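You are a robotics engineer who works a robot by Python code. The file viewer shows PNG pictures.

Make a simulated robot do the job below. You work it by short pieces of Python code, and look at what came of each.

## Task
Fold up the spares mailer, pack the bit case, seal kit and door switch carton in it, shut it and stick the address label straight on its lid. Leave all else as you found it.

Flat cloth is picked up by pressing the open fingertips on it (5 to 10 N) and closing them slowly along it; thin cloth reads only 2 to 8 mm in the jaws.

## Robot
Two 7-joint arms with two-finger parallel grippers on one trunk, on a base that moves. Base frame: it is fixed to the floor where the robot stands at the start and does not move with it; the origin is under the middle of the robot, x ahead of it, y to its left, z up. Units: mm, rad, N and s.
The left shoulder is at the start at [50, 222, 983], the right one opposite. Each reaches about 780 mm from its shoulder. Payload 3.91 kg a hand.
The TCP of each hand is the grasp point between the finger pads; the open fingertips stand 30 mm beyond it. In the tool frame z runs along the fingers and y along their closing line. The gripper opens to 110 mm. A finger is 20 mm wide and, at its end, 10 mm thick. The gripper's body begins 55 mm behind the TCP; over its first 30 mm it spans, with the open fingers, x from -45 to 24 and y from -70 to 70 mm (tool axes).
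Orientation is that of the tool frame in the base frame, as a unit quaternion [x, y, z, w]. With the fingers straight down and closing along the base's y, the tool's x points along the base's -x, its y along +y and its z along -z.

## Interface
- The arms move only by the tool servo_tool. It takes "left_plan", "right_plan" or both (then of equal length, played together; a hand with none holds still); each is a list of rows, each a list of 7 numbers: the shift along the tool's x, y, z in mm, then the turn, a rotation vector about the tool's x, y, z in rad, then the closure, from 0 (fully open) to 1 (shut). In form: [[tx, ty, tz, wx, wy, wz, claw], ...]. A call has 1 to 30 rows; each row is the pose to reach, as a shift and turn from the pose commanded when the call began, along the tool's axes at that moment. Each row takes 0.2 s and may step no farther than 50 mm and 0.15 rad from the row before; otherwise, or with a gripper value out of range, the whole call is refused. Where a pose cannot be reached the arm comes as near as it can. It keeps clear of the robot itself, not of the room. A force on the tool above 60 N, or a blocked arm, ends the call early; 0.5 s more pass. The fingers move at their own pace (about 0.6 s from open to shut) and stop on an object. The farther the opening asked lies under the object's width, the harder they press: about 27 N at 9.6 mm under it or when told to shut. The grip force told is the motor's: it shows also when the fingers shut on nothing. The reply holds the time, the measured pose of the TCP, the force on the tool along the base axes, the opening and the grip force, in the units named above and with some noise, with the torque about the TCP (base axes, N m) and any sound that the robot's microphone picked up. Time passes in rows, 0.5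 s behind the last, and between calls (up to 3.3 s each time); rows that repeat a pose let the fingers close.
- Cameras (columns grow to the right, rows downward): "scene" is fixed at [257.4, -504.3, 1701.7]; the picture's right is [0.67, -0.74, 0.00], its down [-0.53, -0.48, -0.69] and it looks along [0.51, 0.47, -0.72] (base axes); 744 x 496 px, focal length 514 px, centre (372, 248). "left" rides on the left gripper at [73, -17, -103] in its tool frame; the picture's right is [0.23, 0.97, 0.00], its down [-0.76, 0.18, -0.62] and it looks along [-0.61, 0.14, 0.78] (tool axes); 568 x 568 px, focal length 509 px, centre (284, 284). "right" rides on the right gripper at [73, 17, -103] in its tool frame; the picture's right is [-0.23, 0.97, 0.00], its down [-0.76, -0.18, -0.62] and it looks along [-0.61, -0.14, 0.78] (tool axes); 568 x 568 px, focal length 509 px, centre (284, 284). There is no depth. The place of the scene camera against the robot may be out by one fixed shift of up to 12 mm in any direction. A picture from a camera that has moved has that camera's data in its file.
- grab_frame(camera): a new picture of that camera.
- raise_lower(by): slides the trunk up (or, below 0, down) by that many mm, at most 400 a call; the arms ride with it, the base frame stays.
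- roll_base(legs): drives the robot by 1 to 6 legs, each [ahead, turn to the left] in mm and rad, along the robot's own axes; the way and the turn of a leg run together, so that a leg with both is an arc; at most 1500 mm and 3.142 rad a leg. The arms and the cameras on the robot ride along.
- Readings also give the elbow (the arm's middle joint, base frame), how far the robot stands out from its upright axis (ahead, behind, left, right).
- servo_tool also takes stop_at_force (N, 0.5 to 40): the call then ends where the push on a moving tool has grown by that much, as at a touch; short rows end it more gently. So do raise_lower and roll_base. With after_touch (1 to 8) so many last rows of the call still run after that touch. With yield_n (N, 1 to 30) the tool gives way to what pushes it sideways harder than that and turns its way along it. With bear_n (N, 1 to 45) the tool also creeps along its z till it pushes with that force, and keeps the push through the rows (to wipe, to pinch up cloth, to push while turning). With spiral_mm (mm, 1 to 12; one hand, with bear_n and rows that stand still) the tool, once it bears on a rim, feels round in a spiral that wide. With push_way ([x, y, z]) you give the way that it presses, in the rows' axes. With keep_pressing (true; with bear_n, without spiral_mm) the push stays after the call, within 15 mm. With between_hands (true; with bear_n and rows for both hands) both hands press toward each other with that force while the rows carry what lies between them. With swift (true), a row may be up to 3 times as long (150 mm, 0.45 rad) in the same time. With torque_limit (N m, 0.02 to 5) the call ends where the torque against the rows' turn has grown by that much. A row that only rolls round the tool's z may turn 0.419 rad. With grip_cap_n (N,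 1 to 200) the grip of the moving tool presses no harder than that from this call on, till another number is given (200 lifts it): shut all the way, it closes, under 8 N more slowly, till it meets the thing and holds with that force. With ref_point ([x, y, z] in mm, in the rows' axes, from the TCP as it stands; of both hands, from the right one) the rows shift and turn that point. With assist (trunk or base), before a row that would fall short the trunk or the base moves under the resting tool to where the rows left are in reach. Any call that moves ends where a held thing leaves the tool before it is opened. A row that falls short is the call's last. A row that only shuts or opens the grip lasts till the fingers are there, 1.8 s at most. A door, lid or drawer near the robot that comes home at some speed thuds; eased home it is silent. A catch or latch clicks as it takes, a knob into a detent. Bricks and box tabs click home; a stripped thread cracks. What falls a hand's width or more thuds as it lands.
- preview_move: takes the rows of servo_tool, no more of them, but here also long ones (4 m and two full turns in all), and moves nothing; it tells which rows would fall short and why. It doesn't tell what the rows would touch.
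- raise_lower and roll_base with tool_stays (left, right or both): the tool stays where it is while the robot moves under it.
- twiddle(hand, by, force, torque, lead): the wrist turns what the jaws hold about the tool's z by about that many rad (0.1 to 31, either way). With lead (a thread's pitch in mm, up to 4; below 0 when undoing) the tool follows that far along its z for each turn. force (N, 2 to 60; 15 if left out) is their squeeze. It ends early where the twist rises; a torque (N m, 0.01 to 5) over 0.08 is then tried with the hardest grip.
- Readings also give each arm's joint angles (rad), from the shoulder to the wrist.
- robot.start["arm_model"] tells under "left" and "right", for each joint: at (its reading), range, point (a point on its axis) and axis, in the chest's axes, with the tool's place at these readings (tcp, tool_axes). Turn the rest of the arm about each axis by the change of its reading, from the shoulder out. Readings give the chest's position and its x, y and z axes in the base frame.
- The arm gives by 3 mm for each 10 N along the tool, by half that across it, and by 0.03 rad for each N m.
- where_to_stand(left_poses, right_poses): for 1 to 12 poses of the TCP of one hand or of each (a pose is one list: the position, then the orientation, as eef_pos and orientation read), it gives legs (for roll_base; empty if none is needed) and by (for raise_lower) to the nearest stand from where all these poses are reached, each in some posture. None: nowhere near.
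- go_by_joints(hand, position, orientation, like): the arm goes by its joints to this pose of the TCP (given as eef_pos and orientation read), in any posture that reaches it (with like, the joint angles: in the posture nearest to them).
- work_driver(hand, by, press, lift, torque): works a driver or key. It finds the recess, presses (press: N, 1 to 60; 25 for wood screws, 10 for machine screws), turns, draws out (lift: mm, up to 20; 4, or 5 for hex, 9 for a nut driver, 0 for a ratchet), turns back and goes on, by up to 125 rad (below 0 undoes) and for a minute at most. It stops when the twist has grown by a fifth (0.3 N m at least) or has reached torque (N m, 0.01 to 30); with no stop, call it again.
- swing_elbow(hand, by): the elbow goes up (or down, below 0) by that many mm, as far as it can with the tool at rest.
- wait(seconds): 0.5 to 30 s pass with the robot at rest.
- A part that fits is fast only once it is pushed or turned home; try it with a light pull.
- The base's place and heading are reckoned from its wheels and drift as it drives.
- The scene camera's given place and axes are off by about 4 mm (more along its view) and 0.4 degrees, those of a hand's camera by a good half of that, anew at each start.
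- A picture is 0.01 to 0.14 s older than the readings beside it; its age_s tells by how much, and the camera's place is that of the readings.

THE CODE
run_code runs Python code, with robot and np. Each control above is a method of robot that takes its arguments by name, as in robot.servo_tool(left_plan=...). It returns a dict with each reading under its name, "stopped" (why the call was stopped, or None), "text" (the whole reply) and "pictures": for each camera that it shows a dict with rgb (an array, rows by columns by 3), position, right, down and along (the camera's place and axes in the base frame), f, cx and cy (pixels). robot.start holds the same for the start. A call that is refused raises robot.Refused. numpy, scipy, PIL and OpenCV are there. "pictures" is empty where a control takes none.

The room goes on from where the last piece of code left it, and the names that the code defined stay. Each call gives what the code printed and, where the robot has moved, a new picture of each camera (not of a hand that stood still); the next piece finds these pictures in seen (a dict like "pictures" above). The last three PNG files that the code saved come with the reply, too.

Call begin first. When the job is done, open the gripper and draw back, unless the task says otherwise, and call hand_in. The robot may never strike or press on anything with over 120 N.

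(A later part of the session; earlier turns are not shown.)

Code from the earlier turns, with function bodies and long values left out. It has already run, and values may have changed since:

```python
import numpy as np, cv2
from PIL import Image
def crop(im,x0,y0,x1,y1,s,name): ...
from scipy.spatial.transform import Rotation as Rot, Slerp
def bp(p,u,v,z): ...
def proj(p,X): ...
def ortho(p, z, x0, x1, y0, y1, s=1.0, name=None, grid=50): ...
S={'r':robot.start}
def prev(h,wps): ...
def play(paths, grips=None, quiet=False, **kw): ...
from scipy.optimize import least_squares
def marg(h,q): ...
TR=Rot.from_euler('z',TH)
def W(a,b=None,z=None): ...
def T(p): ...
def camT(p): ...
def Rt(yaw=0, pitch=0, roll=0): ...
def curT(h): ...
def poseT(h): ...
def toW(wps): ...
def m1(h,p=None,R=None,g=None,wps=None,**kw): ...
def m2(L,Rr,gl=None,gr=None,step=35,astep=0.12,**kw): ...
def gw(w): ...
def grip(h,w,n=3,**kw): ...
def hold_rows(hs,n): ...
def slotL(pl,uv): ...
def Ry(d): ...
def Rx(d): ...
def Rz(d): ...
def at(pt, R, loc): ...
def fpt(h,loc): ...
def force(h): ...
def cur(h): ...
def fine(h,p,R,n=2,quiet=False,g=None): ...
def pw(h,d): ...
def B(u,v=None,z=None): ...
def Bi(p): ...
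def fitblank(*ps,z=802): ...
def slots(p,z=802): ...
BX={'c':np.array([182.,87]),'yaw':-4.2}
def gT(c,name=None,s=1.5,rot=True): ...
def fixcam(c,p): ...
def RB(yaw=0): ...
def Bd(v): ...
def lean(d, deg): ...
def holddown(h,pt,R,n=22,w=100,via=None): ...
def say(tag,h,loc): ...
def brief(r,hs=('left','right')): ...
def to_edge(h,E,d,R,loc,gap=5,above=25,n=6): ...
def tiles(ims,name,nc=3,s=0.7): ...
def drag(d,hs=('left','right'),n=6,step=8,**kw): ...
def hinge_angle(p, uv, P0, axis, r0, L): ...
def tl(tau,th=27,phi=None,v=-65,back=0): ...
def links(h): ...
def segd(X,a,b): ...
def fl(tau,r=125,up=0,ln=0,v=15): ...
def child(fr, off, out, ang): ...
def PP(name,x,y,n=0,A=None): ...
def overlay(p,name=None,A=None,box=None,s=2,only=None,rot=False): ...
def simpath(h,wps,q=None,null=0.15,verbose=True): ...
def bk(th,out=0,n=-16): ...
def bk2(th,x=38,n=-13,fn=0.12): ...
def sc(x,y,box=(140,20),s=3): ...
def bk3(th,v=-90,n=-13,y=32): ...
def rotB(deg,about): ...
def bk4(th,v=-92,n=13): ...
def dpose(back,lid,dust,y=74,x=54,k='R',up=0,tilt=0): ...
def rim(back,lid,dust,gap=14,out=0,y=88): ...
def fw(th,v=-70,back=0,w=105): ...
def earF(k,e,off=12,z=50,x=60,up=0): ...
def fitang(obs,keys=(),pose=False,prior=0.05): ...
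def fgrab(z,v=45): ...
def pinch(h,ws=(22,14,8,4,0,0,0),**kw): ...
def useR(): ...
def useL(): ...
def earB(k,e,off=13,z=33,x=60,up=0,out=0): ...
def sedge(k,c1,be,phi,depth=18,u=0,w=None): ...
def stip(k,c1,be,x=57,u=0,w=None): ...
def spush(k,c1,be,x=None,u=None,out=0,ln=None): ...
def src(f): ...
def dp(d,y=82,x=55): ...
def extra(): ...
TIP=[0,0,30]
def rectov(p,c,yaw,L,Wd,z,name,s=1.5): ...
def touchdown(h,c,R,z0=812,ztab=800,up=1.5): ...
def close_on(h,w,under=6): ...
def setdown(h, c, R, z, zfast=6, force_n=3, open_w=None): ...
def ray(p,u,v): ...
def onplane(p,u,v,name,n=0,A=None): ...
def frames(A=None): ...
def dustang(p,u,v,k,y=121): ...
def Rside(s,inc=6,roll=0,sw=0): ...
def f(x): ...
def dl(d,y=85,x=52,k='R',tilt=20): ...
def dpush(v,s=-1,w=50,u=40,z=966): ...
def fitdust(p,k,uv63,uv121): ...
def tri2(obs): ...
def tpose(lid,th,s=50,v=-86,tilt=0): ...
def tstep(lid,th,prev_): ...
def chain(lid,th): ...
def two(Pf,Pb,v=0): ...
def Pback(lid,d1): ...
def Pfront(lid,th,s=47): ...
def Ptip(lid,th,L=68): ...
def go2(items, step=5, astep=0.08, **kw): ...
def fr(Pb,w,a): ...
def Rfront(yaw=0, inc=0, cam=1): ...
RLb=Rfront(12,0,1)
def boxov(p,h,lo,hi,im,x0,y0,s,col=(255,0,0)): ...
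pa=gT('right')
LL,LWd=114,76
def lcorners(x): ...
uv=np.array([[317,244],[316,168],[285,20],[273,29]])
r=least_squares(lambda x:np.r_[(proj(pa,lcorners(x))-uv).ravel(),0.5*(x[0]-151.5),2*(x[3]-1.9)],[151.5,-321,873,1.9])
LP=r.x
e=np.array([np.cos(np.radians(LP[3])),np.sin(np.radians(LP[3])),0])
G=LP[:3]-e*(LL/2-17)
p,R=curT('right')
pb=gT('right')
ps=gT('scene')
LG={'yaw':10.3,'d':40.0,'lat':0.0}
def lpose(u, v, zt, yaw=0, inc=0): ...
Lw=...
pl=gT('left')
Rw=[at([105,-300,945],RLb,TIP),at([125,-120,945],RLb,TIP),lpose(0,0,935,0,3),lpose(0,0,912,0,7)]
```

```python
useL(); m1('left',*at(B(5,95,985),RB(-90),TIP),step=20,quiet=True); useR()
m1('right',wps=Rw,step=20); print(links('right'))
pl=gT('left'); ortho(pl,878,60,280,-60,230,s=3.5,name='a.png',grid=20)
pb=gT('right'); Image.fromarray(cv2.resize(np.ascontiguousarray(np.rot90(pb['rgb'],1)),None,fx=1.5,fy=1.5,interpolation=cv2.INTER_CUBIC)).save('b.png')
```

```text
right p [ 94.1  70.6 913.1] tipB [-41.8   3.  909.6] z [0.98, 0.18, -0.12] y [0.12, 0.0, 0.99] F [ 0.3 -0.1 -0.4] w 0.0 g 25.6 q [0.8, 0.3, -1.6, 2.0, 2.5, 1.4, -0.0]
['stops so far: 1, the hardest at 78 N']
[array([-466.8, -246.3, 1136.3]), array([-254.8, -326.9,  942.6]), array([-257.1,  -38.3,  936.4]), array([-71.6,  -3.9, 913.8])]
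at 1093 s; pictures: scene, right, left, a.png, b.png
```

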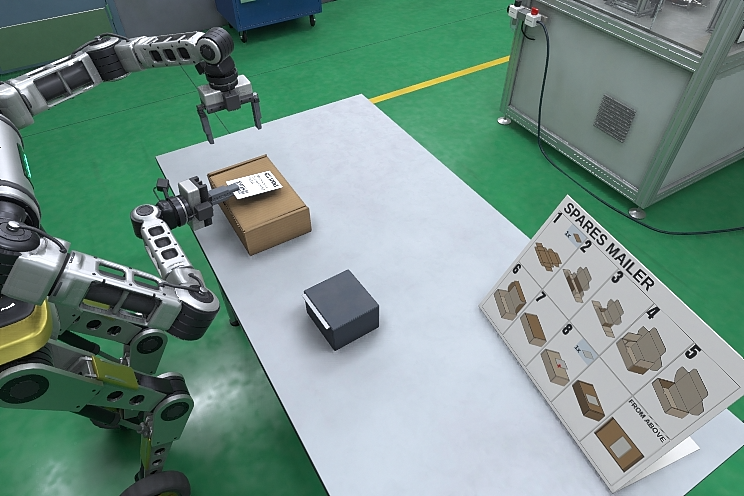

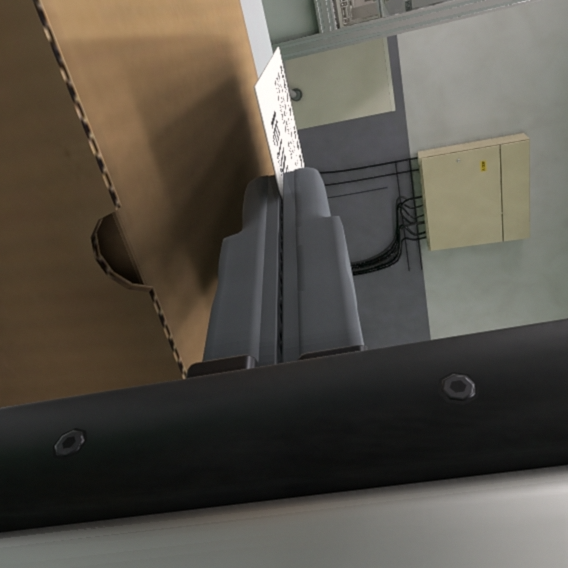

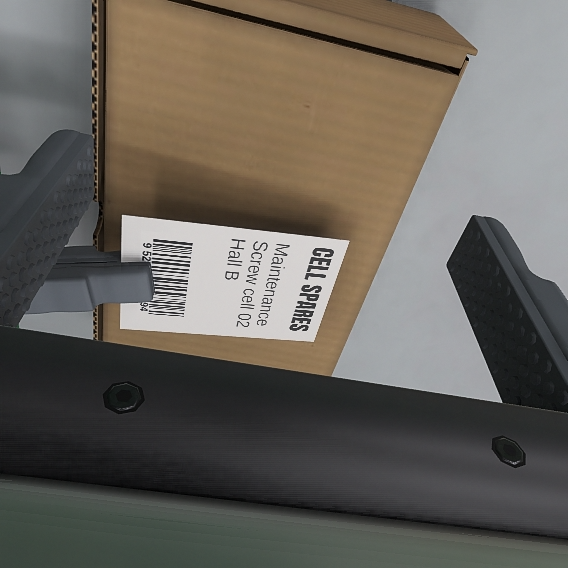

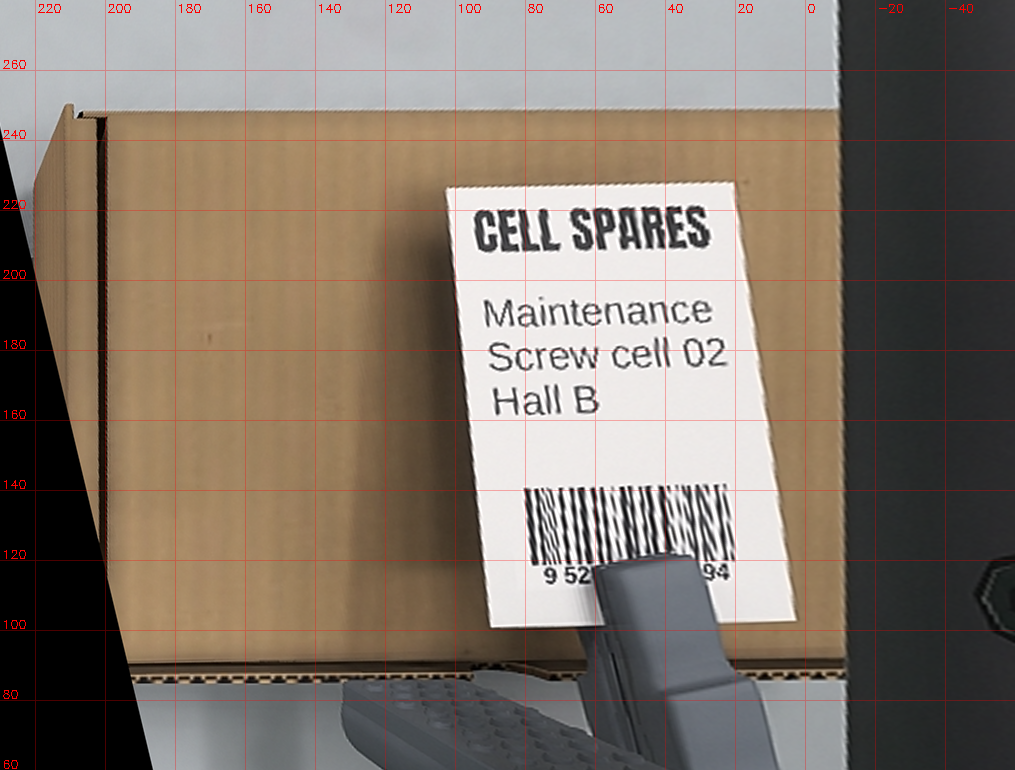

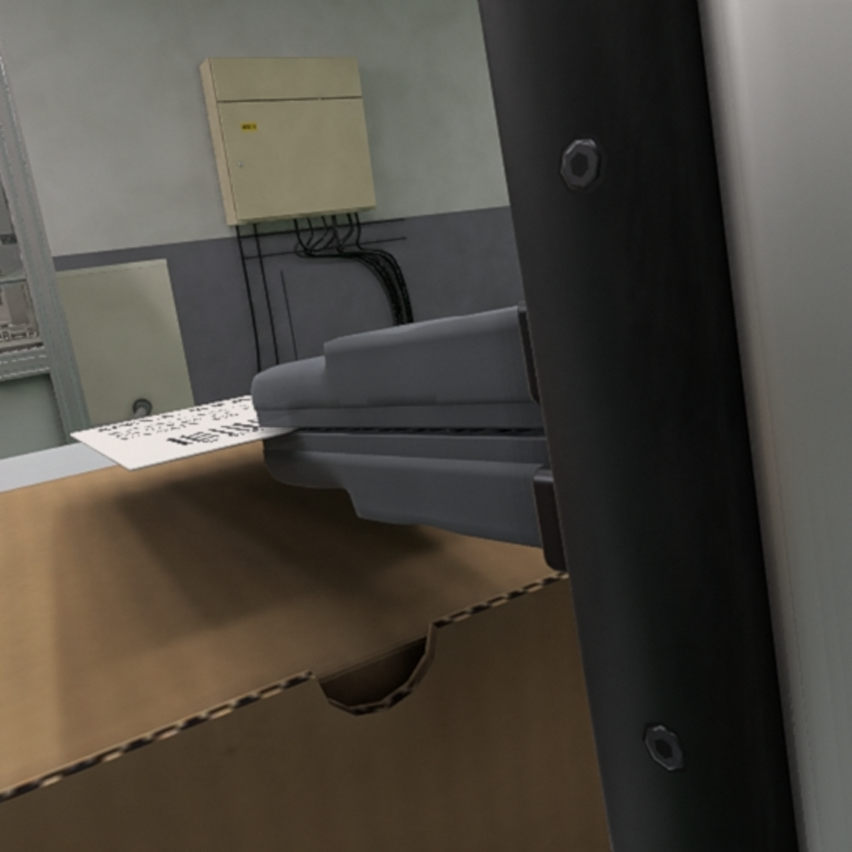

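```python
from scipy import ndimage as ndi
def edge_fit(p,a,b,n=24,hw=5,trim=0.12,chan=None,mode='abs'):
    g=p['rgb'].astype(float); g=g.mean(2) if chan is None else g[...,chan]
    a=np.array(a,float);b=np.array(b,float);d=(b-a)/np.linalg.norm(b-a);nn=np.array([-d[1],d[0]]);pts=[]
    ts=np.arange(-hw,hw+.01,0.25)
    for s_ in np.linspace(trim,1-trim,n):
        c=a+(b-a)*s_; pr_=np.mean([ndi.map_coordinates(g,((c+d*k)[None]+ts[:,None]*nn)[:,::-1].T,order=1) for k in(-1,0,1)],0)
        gr=np.gradient(ndi.gaussian_filter1d(pr_,2)); gr=np.abs(gr) if mode=='abs' else gr*mode
        i=int(np.argmax(gr)); lo,hi=max(0,i-4),min(len(ts),i+5); w_=np.clip(gr[lo:hi]-gr[i]*.5,0,None); pts.append(c+nn*(ts[lo:hi]@w_/w_.sum()))
    pts=np.array(pts)
    for it in range(3):
        m=pts.mean(0); v=np.linalg.svd(pts-m)[2]; r=(pts-m)@v[1]; keep=np.abs(r)<max(0.4,2*r.std()); pts=pts[keep]
    m=pts.mean(0); v=np.linalg.svd(pts-m)[2][0]; return m,v,pts
def isect(l1,l2): t=np.linalg.solve(np.array([l1[1],-l2[1]]).T,l2[0]-l1[0]); return l1[0]+l1[1]*t[0]
def quad(p,cs,**kw):
    L=[edge_fit(p,cs[i],cs[(i+1)%4],chan=2,**kw) for i in range(4)]; return np.array([isect(L[i-1],L[i]) for i in range(4)])
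def lc(x,L=None,Wd=None):
    R=Rot.from_euler('zyx',[0,0,0])*Rot.from_euler('z',x[3],degrees=True)*Rot.from_euler('y',x[4],degrees=True)*Rot.from_euler('x',x[5],degrees=True)
    L=L or LL; Wd=Wd or LWd
    return np.array(x[:3])+R.apply([[-L/2,Wd/2,0],[L/2,Wd/2,0],[L/2,-Wd/2,0],[-L/2,-Wd/2,0]])
q1=quad(pl,[(122,214.5),(349,240),(314,341.5),(119.5,329.5)]); print(q1); plA=pl
# second view from straight above
useL(); R2=lean(Bd([0,1,0]),22)*RB(-90); m1('left',*at(B(5,0,990),R2,TIP),step=20); useR()
plB=gT('left'); print(Bi(plB['position']))
r=least_squares(lambda x:(proj(plA,lc(x))-q1).ravel(),[168,84,905,0,7,0]); print(r.x,r.fun); xl=r.x
q2=quad(plB,proj(plB,lc(xl)),hw=9); print(q2)
X=np.array([tri2([(plA,*q1[i]),(plB,*q2[i])])[0] for i in range(4)]); print(X,X.mean(0),[np.linalg.norm(X[i]-X[i-1]) for i in range(4)])
ortho(plB,878,60,280,-60,230,s=3.5,name='a.png',grid=20);
```

```text
[[121.2 214.1]
 [349.3 240.1]
 [313.4 341.4]
 [119.5 328.3]]
left p [ 170.8   69.9 1018.2] tipB [  3.6   2.  990.4] z [-0.0, 0.38, -0.93] y [1.0, 0.01, 0.0] F [ 0.3 -0.9 -0.8] w 110.0 g 0.2 q [1.7, -0.1, -1.7, 0.8, 1.5, -1.9, -0.7]
['stops so far: 1, the hardest at 78 N']
[ -10.2   25.7 1139.1]
[165.3  74.5 902.7   1.3   6.9   0.2] [ 0.  -0.  -0.1  0.1  0.1 -0.1 -0.1  0. ]
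[[132.   73.3]
 [384.5 130.3]
 [346.5 283.6]
 [112.  250.5]]
[[108.2 111.2 909.6]
 [221.3 113.6 895.8]
 [222.8  37.8 895.9]
 [109.9  35.6 909.8]] [165.6  74.5 902.8] [np.float64(75.62042168440819), np.float64(113.9989832503331), np.float64(75.86753828259826), np.float64(113.74137054901024)]
at 1095 s; pictures: scene, left, a.png
```

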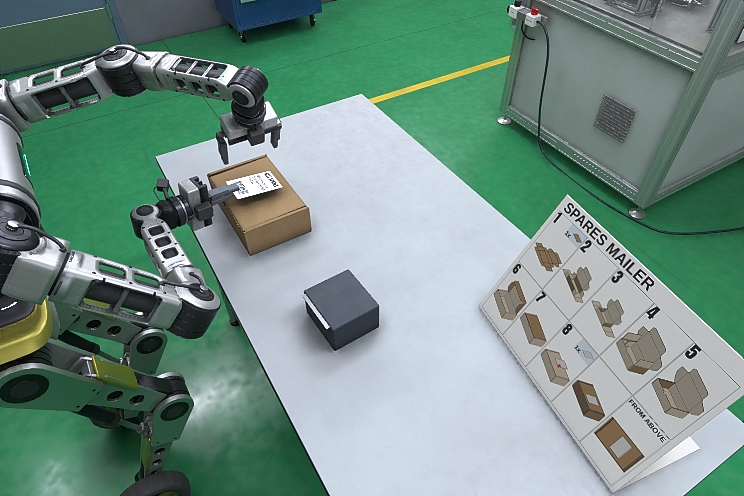

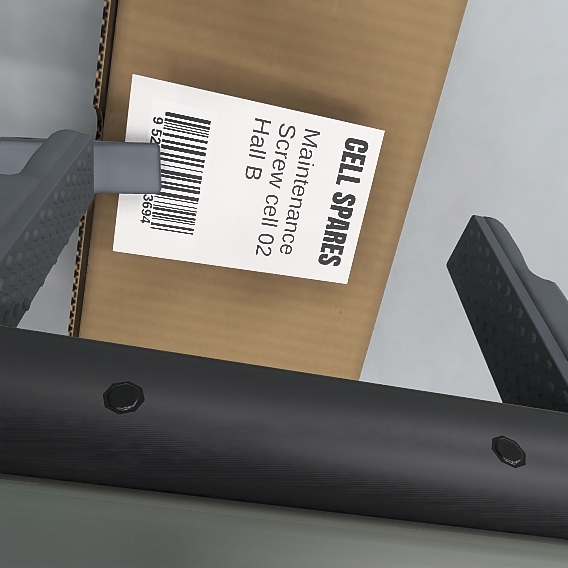

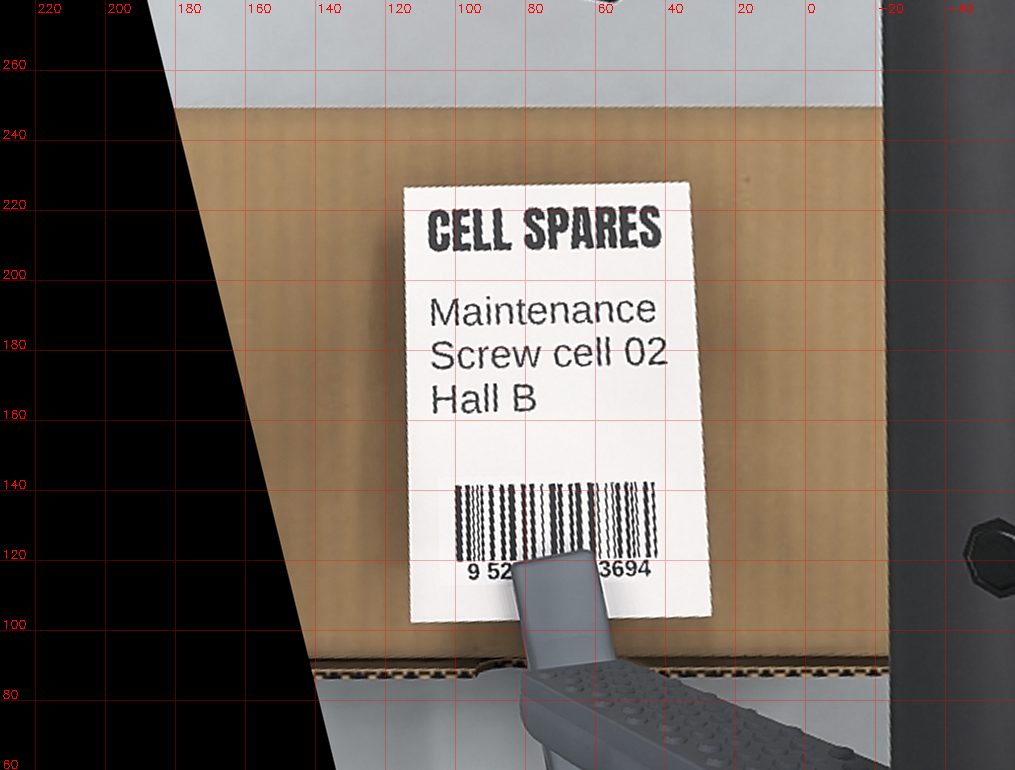

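```python
def lidfit(p,verbose=True):
    # back edge and front edge of the lid, in bench coordinates
    out=[]
    for a0,z,mode in ((249.3,878.5,'abs'),(92,875.5,'abs')):
        A_,B_=proj(p,np.array([[a0,150,z],[a0,100,z]] if a0<100 else [[a0,160,z],[a0,0,z]]))
        m,v,pts=edge_fit(p,A_,B_,hw=4 if a0<100 else 7,trim=0.05,chan=2 if a0>100 else 0); Xs=np.array([bp(p,*q,z) for q in pts]); k=np.polyfit(Xs[:,1]-84,Xs[:,0],1); out.append((k[1],-np.degrees(k[0])))
    if verbose: print('lid back a,yaw',np.round(out[0],2),'front',np.round(out[1],2))
    return out
def labfit(p,x0,hw=8):
    q=quad(p,proj(p,lc(x0)),hw=hw); q=quad(p,q,hw=3)
    r=least_squares(lambda x:(proj(p,lc(x))-q).ravel(),x0); print('label',np.round(r.x,2).tolist(),'res %.2f'%np.abs(r.fun).max(),'far z %.1f near z %.1f'%(lc(r.x)[1:3,2].mean(),lc(r.x)[[0,3],2].mean())); return r.x
lidfit(plB); xl=labfit(plB,xl)
LT={'u':5.0,'v':9.5,'z':898,'yaw':-1.05,'inc':6.5}
def golab(step=3,**kw): 
    m1('right',*lpose(LT['u'],LT['v'],LT['z'],LT['yaw'],LT['inc']),step=step,quiet=True,**kw)
golab(); fine('right',*lpose(LT['u'],LT['v'],LT['z'],LT['yaw'],LT['inc']))
pl=gT('left'); lidfit(pl); xl=labfit(pl,np.array([170.5,84,891,0.2,6.5,0]))
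ortho(pl,878,60,280,-60,230,s=3.5,name='a.png',grid=20);
```

```text
code180:9: RuntimeWarning: invalid value encountered in scalar divide
  i=int(np.argmax(gr)); lo,hi=max(0,i-4),min(len(ts),i+5); w_=np.clip(gr[lo:hi]-gr[i]*.5,0,None); pts.append(c+nn*(ts[lo:hi]@w_/w_.sum()))
Traceback (most recent call last):
  File "code181", line 12, in <module>
    lidfit(plB); xl=labfit(plB,xl)
    ~~~~~~^^^^^
  File "code181", line 6, in lidfit
    m,v,pts=edge_fit(p,A_,B_,hw=4 if a0<100 else 7,trim=0.05,chan=2 if a0>100 else 0); Xs=np.array([bp(p,*q,z) for q in pts]); k=np.polyfit(Xs[:,1]-84,Xs[:,0],1); out.append((k[1],-np.degrees(k[0])))
            ~~~~~~~~^^^^^^^^^^^^^^^^^^^^^^^^^^^^^^^^^^^^^^^^^^^^^^^^^^^^^^^^^^^^^^^^^
  File "code180", line 12, in edge_fit
    m=pts.mean(0); v=np.linalg.svd(pts-m)[2]; r=(pts-m)@v[1]; keep=np.abs(r)<max(0.4,2*r.std()); pts=pts[keep]
                     ~~~~~~~~~~~~~^^^^^^^
numpy.linalg.LinAlgError: SVD did not converge
at 1095 s; pictures: none, as the robot has not moved
```

```python
def lidfit(p,verbose=True):
    out=[]
    for a0,z,b0,b1 in ((249.3,878.5,160,0),(92,875.5,45,-10)):
        try:
            A_,B_=proj(p,np.array([[a0,b0,z],[a0,b1,z]]))
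            m,v,pts=edge_fit(p,A_,B_,hw=3 if a0<100 else 7,trim=0.05,chan=2 if a0>100 else 0); Xs=np.array([bp(p,*q,z) for q in pts]); k=np.polyfit(Xs[:,1]-84,Xs[:,0],1); out.append((k[1],-np.degrees(k[0])))
        except Exception as ex: out.append((np.nan,np.nan))
    if verbose: print('lid back a,yaw',np.round(out[0],2).tolist(),'front',np.round(out[1],2).tolist())
    return out
lidfit(plB); xl=labfit(plB,xl)
LT={'u':5.0,'v':9.5,'z':898,'yaw':-1.05,'inc':6.5}
def LPZ(): return lpose(LT['u'],LT['v'],LT['z'],LT['yaw'],LT['inc'])
m1('right',*LPZ(),step=3,quiet=True); fine('right',*LPZ())
pl=gT('left'); lidfit(pl); xl=labfit(pl,np.array([170.5,84,891,0.2,6.5,0]))
ortho(pl,878,60,280,-60,230,s=3.5,name='a.png',grid=20);
```

```text
lid back a,yaw [249.33, 0.12] front [91.94, 0.17]
label [165.81, 74.42, 902.1, 1.23, 6.54, 0.34] res 0.07 far z 895.6 near z 908.6
right p [101.6  79.6 901.4] tipB [-34.   11.2 898.1] z [0.98, 0.16, -0.11] y [0.11, 0.0, 0.99] F [-1.1  0.1  0.2] w 0.0 g 25.5 q [0.8, 0.3, -1.6, 1.9, 2.5, 1.5, 0.0]
['stops so far: 1, the hardest at 78 N']
lid back a,yaw [249.71, 0.2] front [91.8, 0.2]
label [173.52, 81.47, 892.63, -0.63, 11.69, 8.84] res 3.20 far z 881.1 near z 904.2
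at 1098 s; pictures: scene, right, a.png
```

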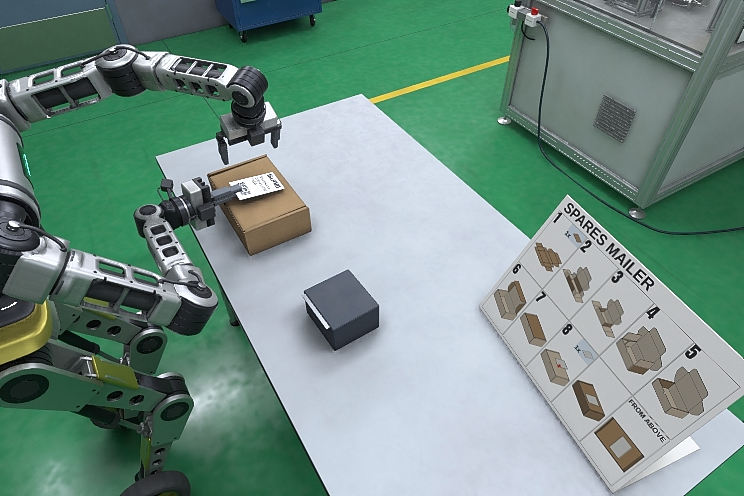

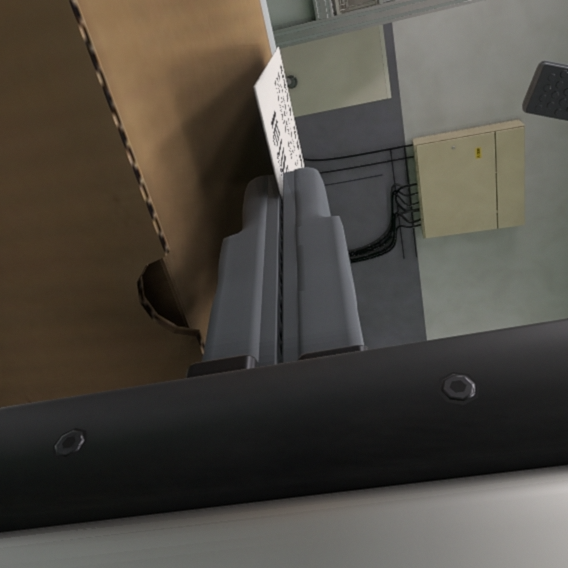

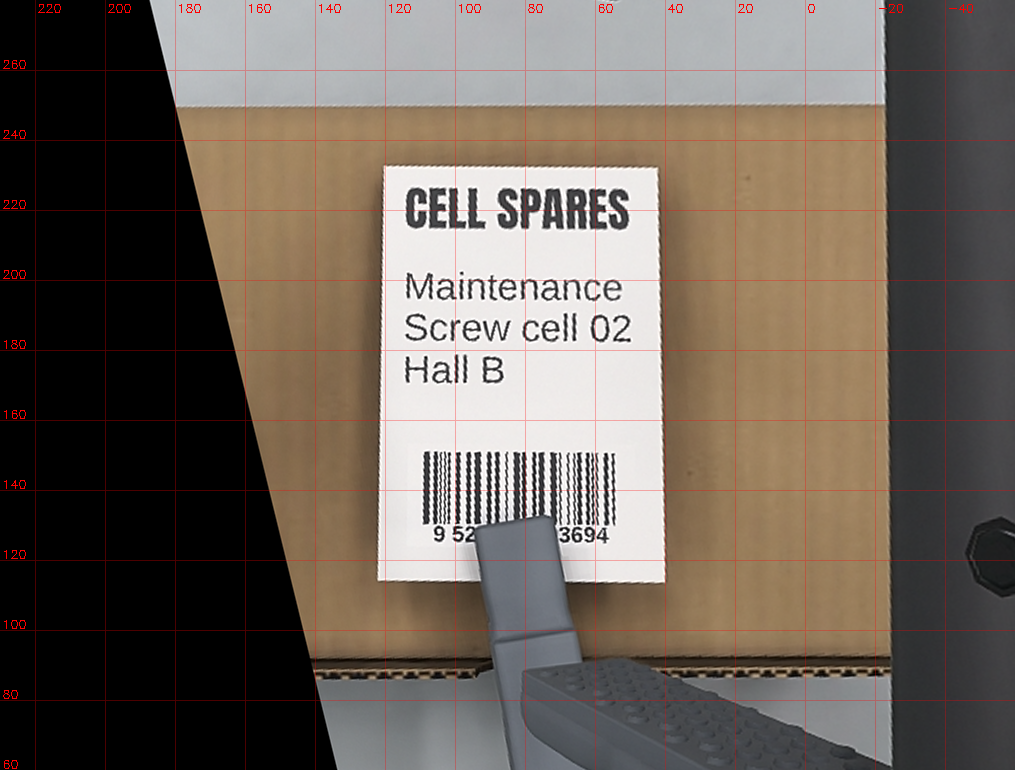

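```python
def edge_fit(p,a,b,n=40,hw=5,trim=0.06,chan=None,mode='abs'):
    g=p['rgb'].astype(float); g=g.mean(2) if chan is None else g[...,chan]
    a=np.array(a,float);b=np.array(b,float);d=(b-a)/np.linalg.norm(b-a);nn=np.array([-d[1],d[0]]);pts=[];st=[]
    ts=np.arange(-hw,hw+.01,0.25)
    for s_ in np.linspace(trim,1-trim,n):
        c=a+(b-a)*s_; pr_=np.mean([ndi.map_coordinates(g,((c+d*k)[None]+ts[:,None]*nn)[:,::-1].T,order=1,mode='nearest') for k in(-1,0,1)],0)
        gr=np.gradient(ndi.gaussian_filter1d(pr_,2)); gr=np.abs(gr) if mode=='abs' else gr*mode
        i=int(np.argmax(gr)); lo,hi=max(0,i-4),min(len(ts),i+5); w_=np.clip(gr[lo:hi]-gr[i]*.5,0,None)
        if w_.sum()>1e-6: pts.append(c+nn*(ts[lo:hi]@w_/w_.sum())); st.append(gr[i])
    pts=np.array(pts);st=np.array(st); pts=pts[st>0.6*np.percentile(st,80)]; best=None
    for i in range(len(pts)):
        for j in range(i+3,len(pts)):
            e=pts[j]-pts[i]; e/=np.linalg.norm(e); inl=np.abs((pts-pts[i])@[-e[1],e[0]])<0.45
            if best is None or inl.sum()>best.sum(): best=inl
    pts=pts[best]; m=pts.mean(0); return m,np.linalg.svd(pts-m)[2][0],pts
lidfit(pl); xl=labfit(pl,np.array([173.5,82,891,-0.4,6.5,0]))
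```

```text
lid back a,yaw [249.71, 0.22] front [91.79, 0.2]
label [173.7, 82.19, 891.35, -0.36, 6.24, -0.05] res 0.12 far z 885.2 near z 897.5
at 1098 s; pictures: none, as the robot has not moved
```

```python
def nudge(da,db,dz,dyaw,dinc=0,step=2):
    # move the commanded pose about the label's centre
    p,R=curT('right'); c=p+R.apply(TIP)+R.apply([-np.sin(np.radians(10.3)),0,np.cos(np.radians(10.3))])*40
    Q=Rot.from_euler('z',dyaw,degrees=True)*Rot.from_euler('y',dinc,degrees=True)
    m1('right',c+Q.apply(p-c)+[da,db,dz],Q*R,step=step,quiet=True); play(hold_rows(('right',),2),quiet=True); say('nudge','right',TIP)
nudge(-3,2,-4.5,0.55)
pl=gT('left'); lidfit(pl); xl=labfit(pl,xl+[-3,2,-4.5,0.55,0,0])
pb=gT('right'); Image.fromarray(cv2.resize(np.ascontiguousarray(np.rot90(pb['rgb'],1)),None,fx=1.8,fy=1.8,interpolation=cv2.INTER_CUBIC)).save('b.png')
```

```text
nudge B [-37.   13.1 893.3] F [-0.5  0.2 -0.3] w 0.0 g 25.4 
lid back a,yaw [249.72, 0.21] front [91.78, 0.23]
label [170.97, 84.31, 887.28, 0.16, 6.3, -0.03] res 0.10 far z 881.0 near z 893.5
at 1100 s; pictures: scene, right, b.png
```

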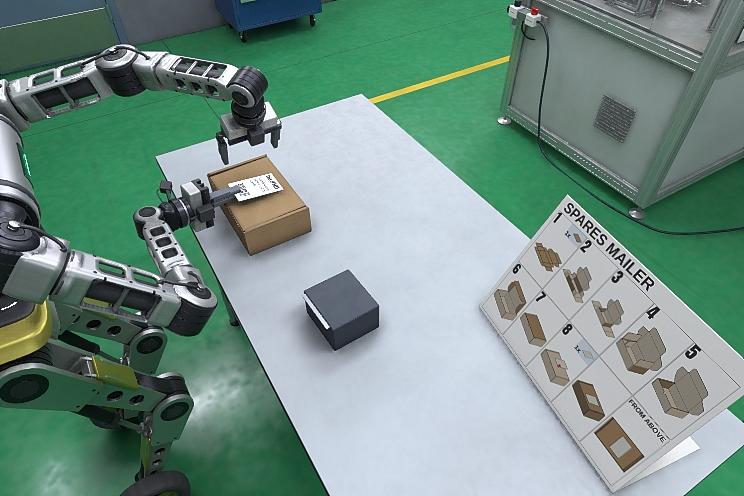

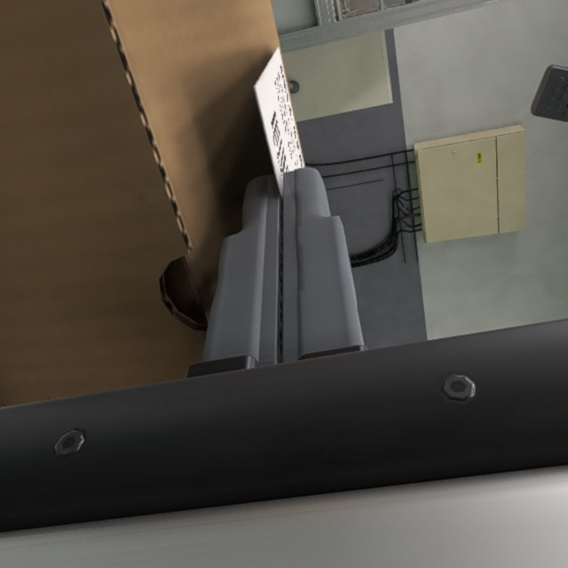

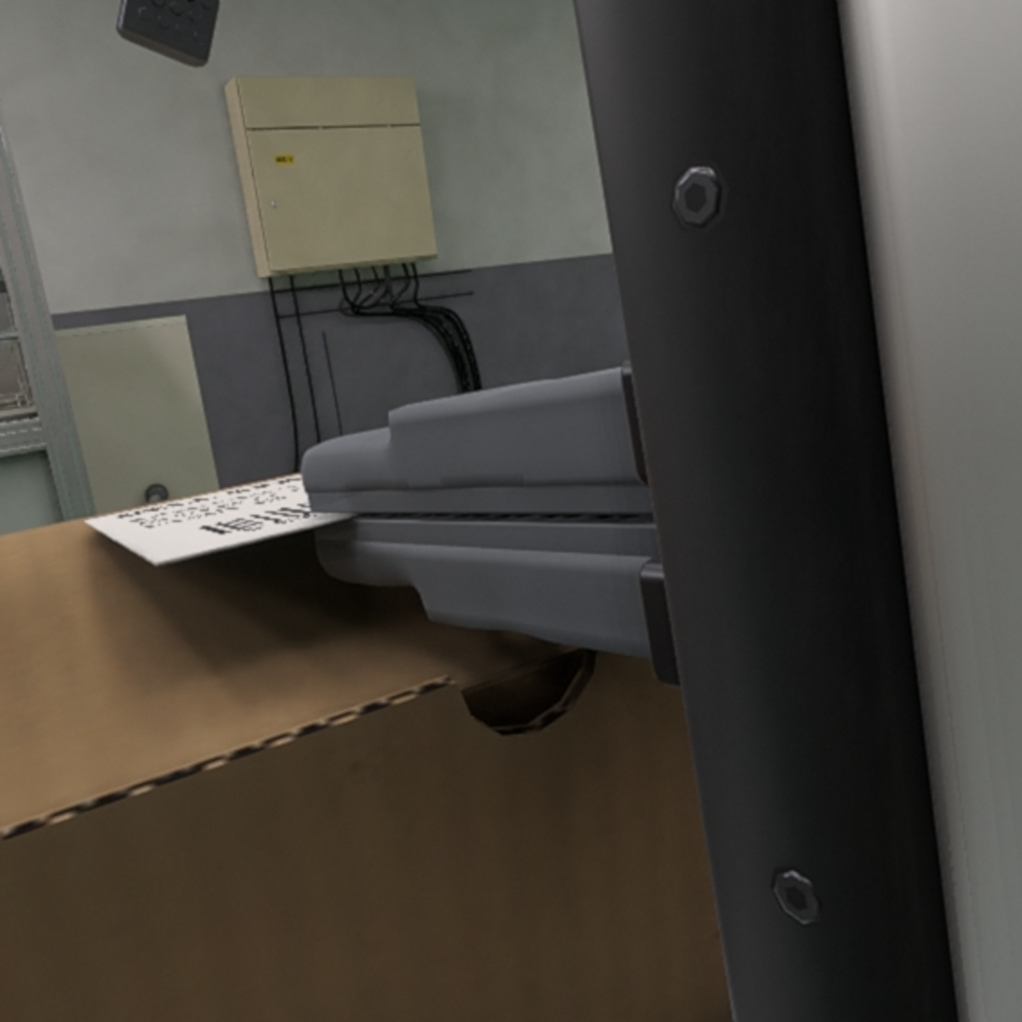

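```python
for i in range(2):
    nudge(0,0,-1.8,0); print(extra(),TR.inv().apply(S['r']['right_wrist_torque']))
    pl=gT('left'); xl=labfit(pl,xl+[0,0,-1.5,0,0,0])
lidfit(pl)
pb=gT('right'); Image.fromarray(cv2.resize(np.ascontiguousarray(np.rot90(pb['rgb'],1)),None,fx=1.8,fy=1.8,interpolation=cv2.INTER_CUBIC)).save('b.png')
```

```text
nudge B [-36.2  12.4 891.3] F [-0.2  0.3  0. ] w 0.0 g 25.9 
[] [-0. -0.  0.]
label [170.93, 84.36, 885.31, 0.16, 6.31, -0.06] res 0.09 far z 879.0 near z 891.6
nudge B [-37.2  12.3 890.2] F [-0.  -0.2  0.1] w 0.0 g 25.4 
[] [ 0.  -0.1 -0. ]
label [170.95, 84.34, 884.08, 0.16, 5.94, 0.03] res 0.08 far z 878.2 near z 890.0
lid back a,yaw [249.75, 0.23] front [91.7, 0.24]
at 1102 s; pictures: scene, right, b.png
```

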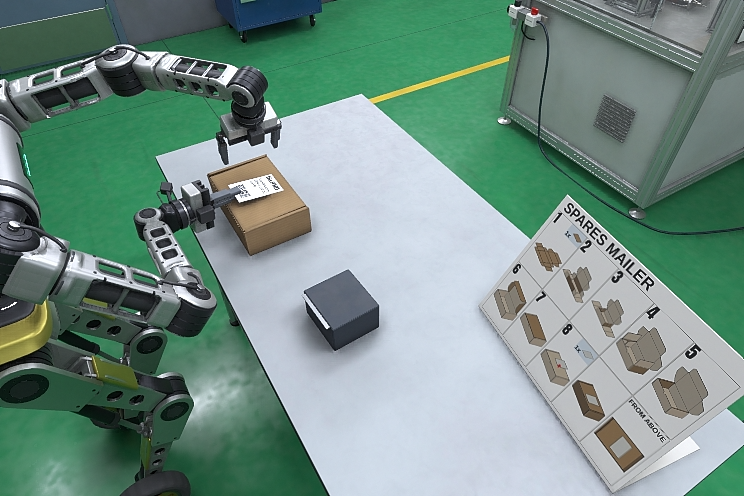

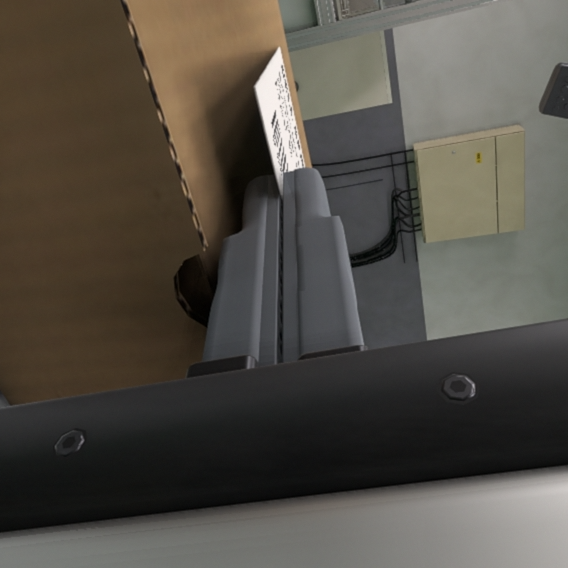

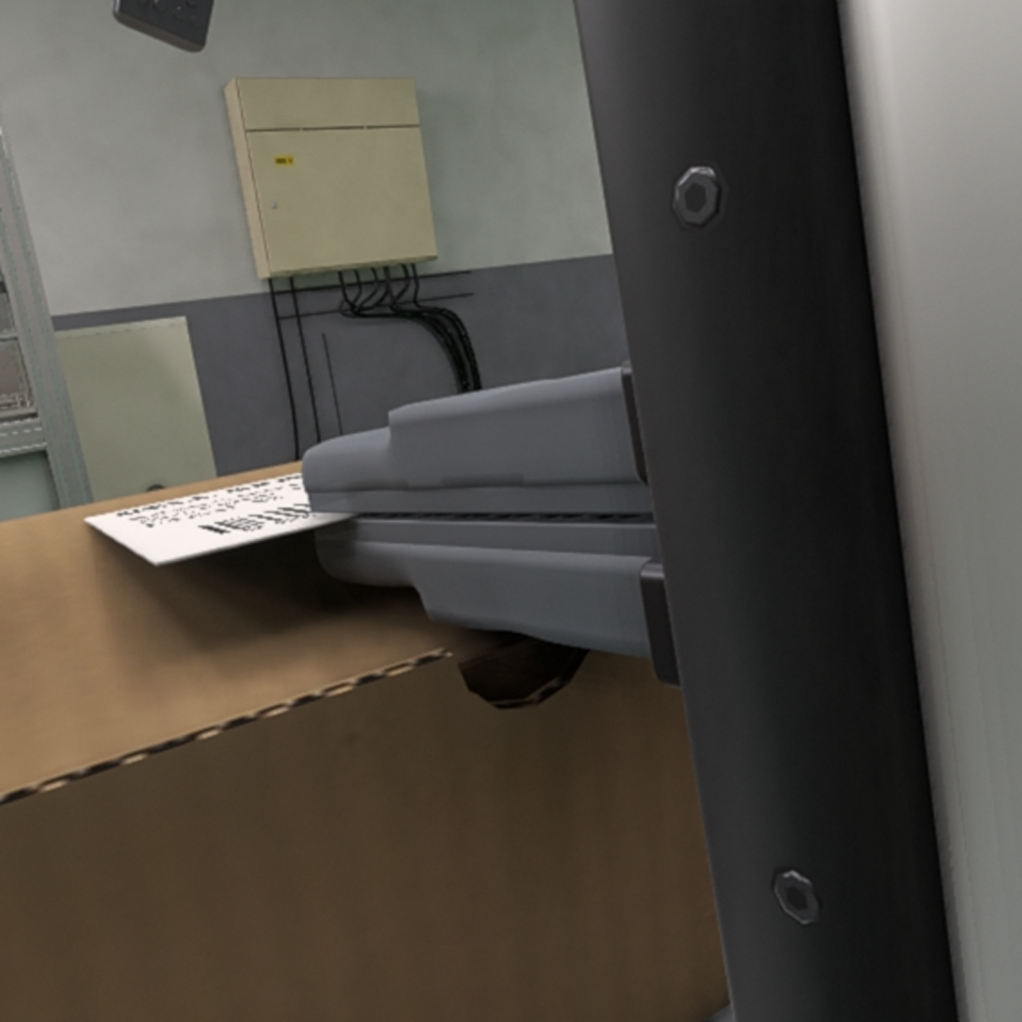

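```python
p,R=curT('right')
path=toW([(p+[0,0,1.0],R),(p+[0,0,2.0],R),(p+[0,0,2.5],R),(p+[0,0,2.5],R),(p+[0,0,2.5],R)])
play({'right':path},{'right':[gw(3),gw(5),gw(7),gw(7),gw(7)]})
pl=gT('left'); xl=labfit(pl,xl)
p,R=curT('right'); m1('right',p+[-3,0,0.3],R,step=1.5,quiet=True); say('back','right',TIP); print(extra())
pl=gT('left'); xl=labfit(pl,xl); lidfit(pl)
pb=gT('right'); Image.fromarray(cv2.resize(np.ascontiguousarray(np.rot90(pb['rgb'],1)),None,fx=1.8,fy=1.8,interpolation=cv2.INTER_CUBIC)).save('b.png')
```

```text
right p [ 97.9  81.7 895. ] tipB [-37.8  13.8 891.7] z [0.98, 0.18, -0.11] y [0.11, 0.0, 0.99] F [-1.3  0.5  2.1] w 7.8 g 0.0 q [0.8, 0.3, -1.6, 1.9, 2.5, 1.4, 0.0]
['stops so far: 1, the hardest at 78 N']
label [169.49, 84.71, 882.84, 0.03, 5.51, 0.25] res 0.08 far z 877.4 near z 888.3
back B [-38.9  12.  893.1] F [ 0.9 -0.9  1.2] w 7.9 g 0.1 
[]
label [169.06, 84.31, 882.96, 0.38, 5.64, 0.22] res 0.07 far z 877.4 near z 888.6
lid back a,yaw [248.41, 0.18] front [90.84, 0.28]
at 1104 s; pictures: scene, right, b.png
```

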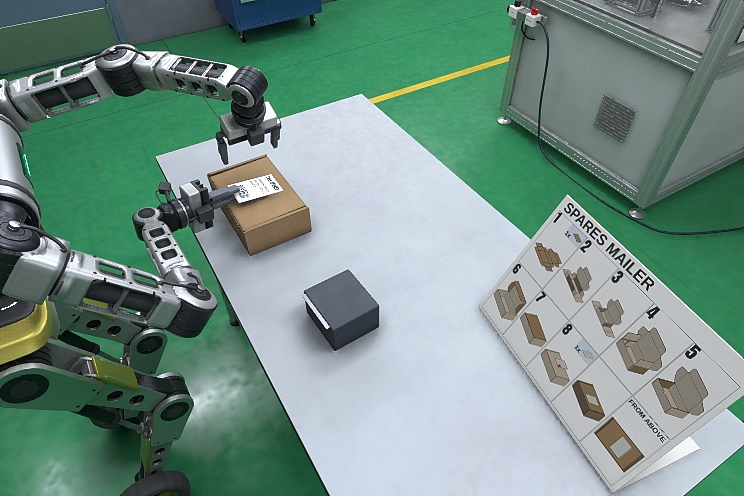

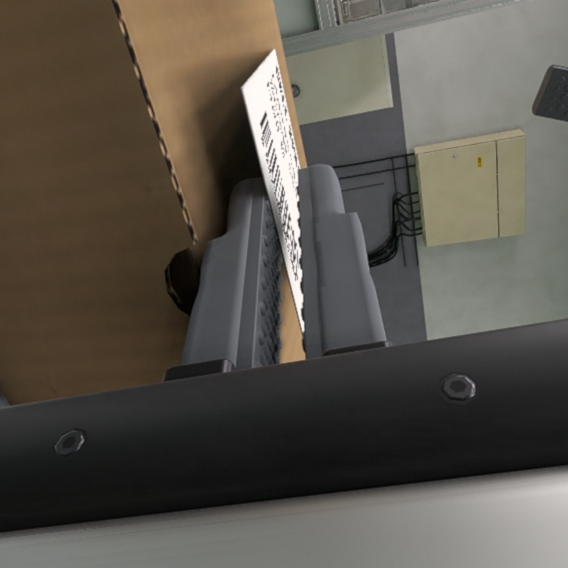

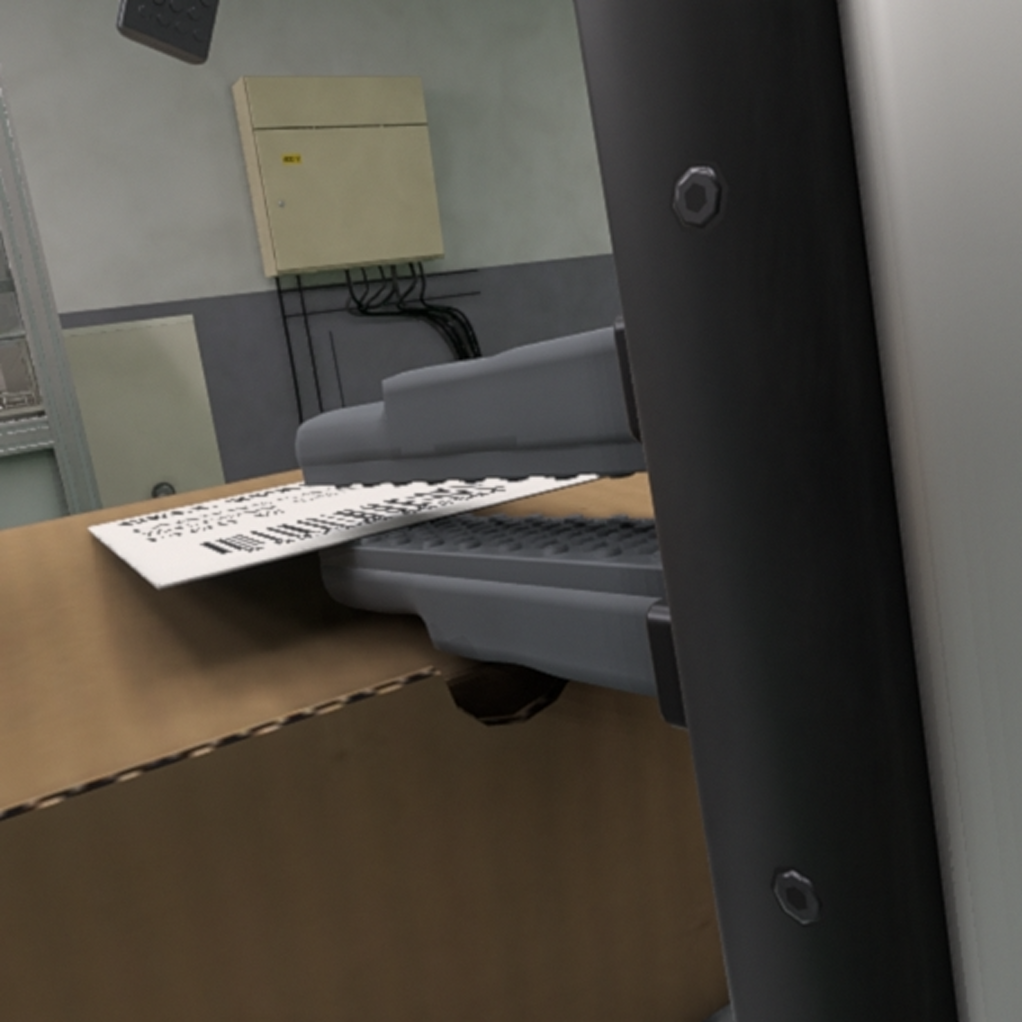

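```python
def rel(p):
    global xl
    xl=labfit(p,xl); o=lidfit(p,False); print('   rel a %.2f  b %.2f yaw %.2f'%(xl[0]-(o[0][0]-79.0),xl[1],xl[3]-o[0][1]))
p,R=curT('right'); m1('right',wps=[(p+[0,0,1.5],R),(p+[-4,0,2],R)],step=1.5,quiet=True); play(hold_rows(('right',),2),quiet=True); say('back','right',TIP); print(extra())
pl=gT('left'); rel(pl)
```

```text
back B [-45.   13.1 894. ] F [ 0.2  0.6 -0.2] w 7.9 g 0.1 
[]
label [167.6, 84.49, 883.24, 0.06, 5.94, 0.24] res 0.09 far z 877.3 near z 889.1
   rel a -1.73  b 84.49 yaw -0.14
at 1106 s; pictures: scene, right
```

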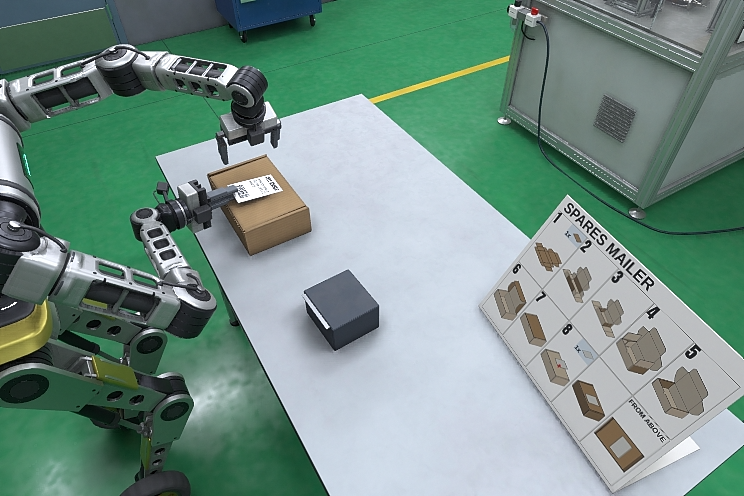

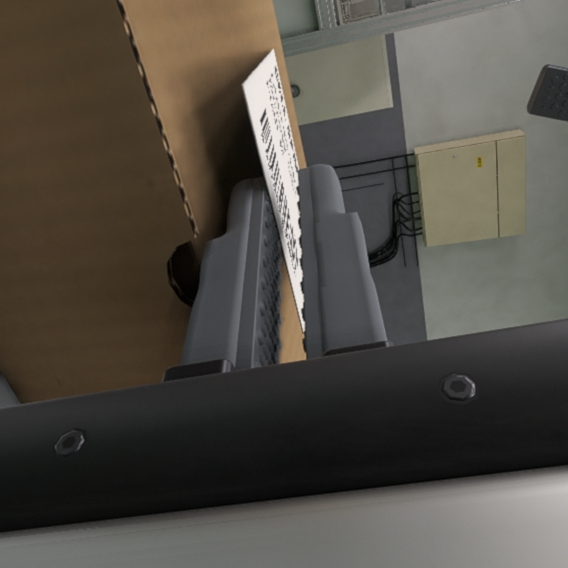

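```python
def overlap(pb):
    # label's near edge on the lower finger, from the right camera: intersect the edge's image with the finger's top plane
    pass
for i in range(2):
    p,R=curT('right'); m1('right',p+[-3.5,0,0],R,step=1.8,quiet=True); play(hold_rows(('right',),2),quiet=True); say('back','right',TIP)
    pl=gT('left'); rel(pl)
ortho(pl,889,80,150,40,130,s=9,name='a.png',grid=10)
pb=gT('right'); Image.fromarray(cv2.resize(np.ascontiguousarray(np.rot90(pb['rgb'],1)),None,fx=1.8,fy=1.8,interpolation=cv2.INTER_CUBIC)).save('b.png')
```

```text
back B [-46.8  13.1 895. ] F [-0.4 -0.5  0.2] w 7.9 g 0.1 
label [166.64, 84.62, 883.27, -0.14, 5.99, 0.26] res 0.09 far z 877.3 near z 889.2
   rel a -2.78  b 84.62 yaw -0.34
back B [-51.6  12.4 893.8] F [ 1.2 -0.3 -0.1] w 7.9 g 0.1 
label [164.76, 84.57, 883.16, -0.31, 6.0, 0.19] res 0.09 far z 877.2 near z 889.1
   rel a -4.60  b 84.57 yaw -0.50
at 1108 s; pictures: scene, right, a.png, b.png
```

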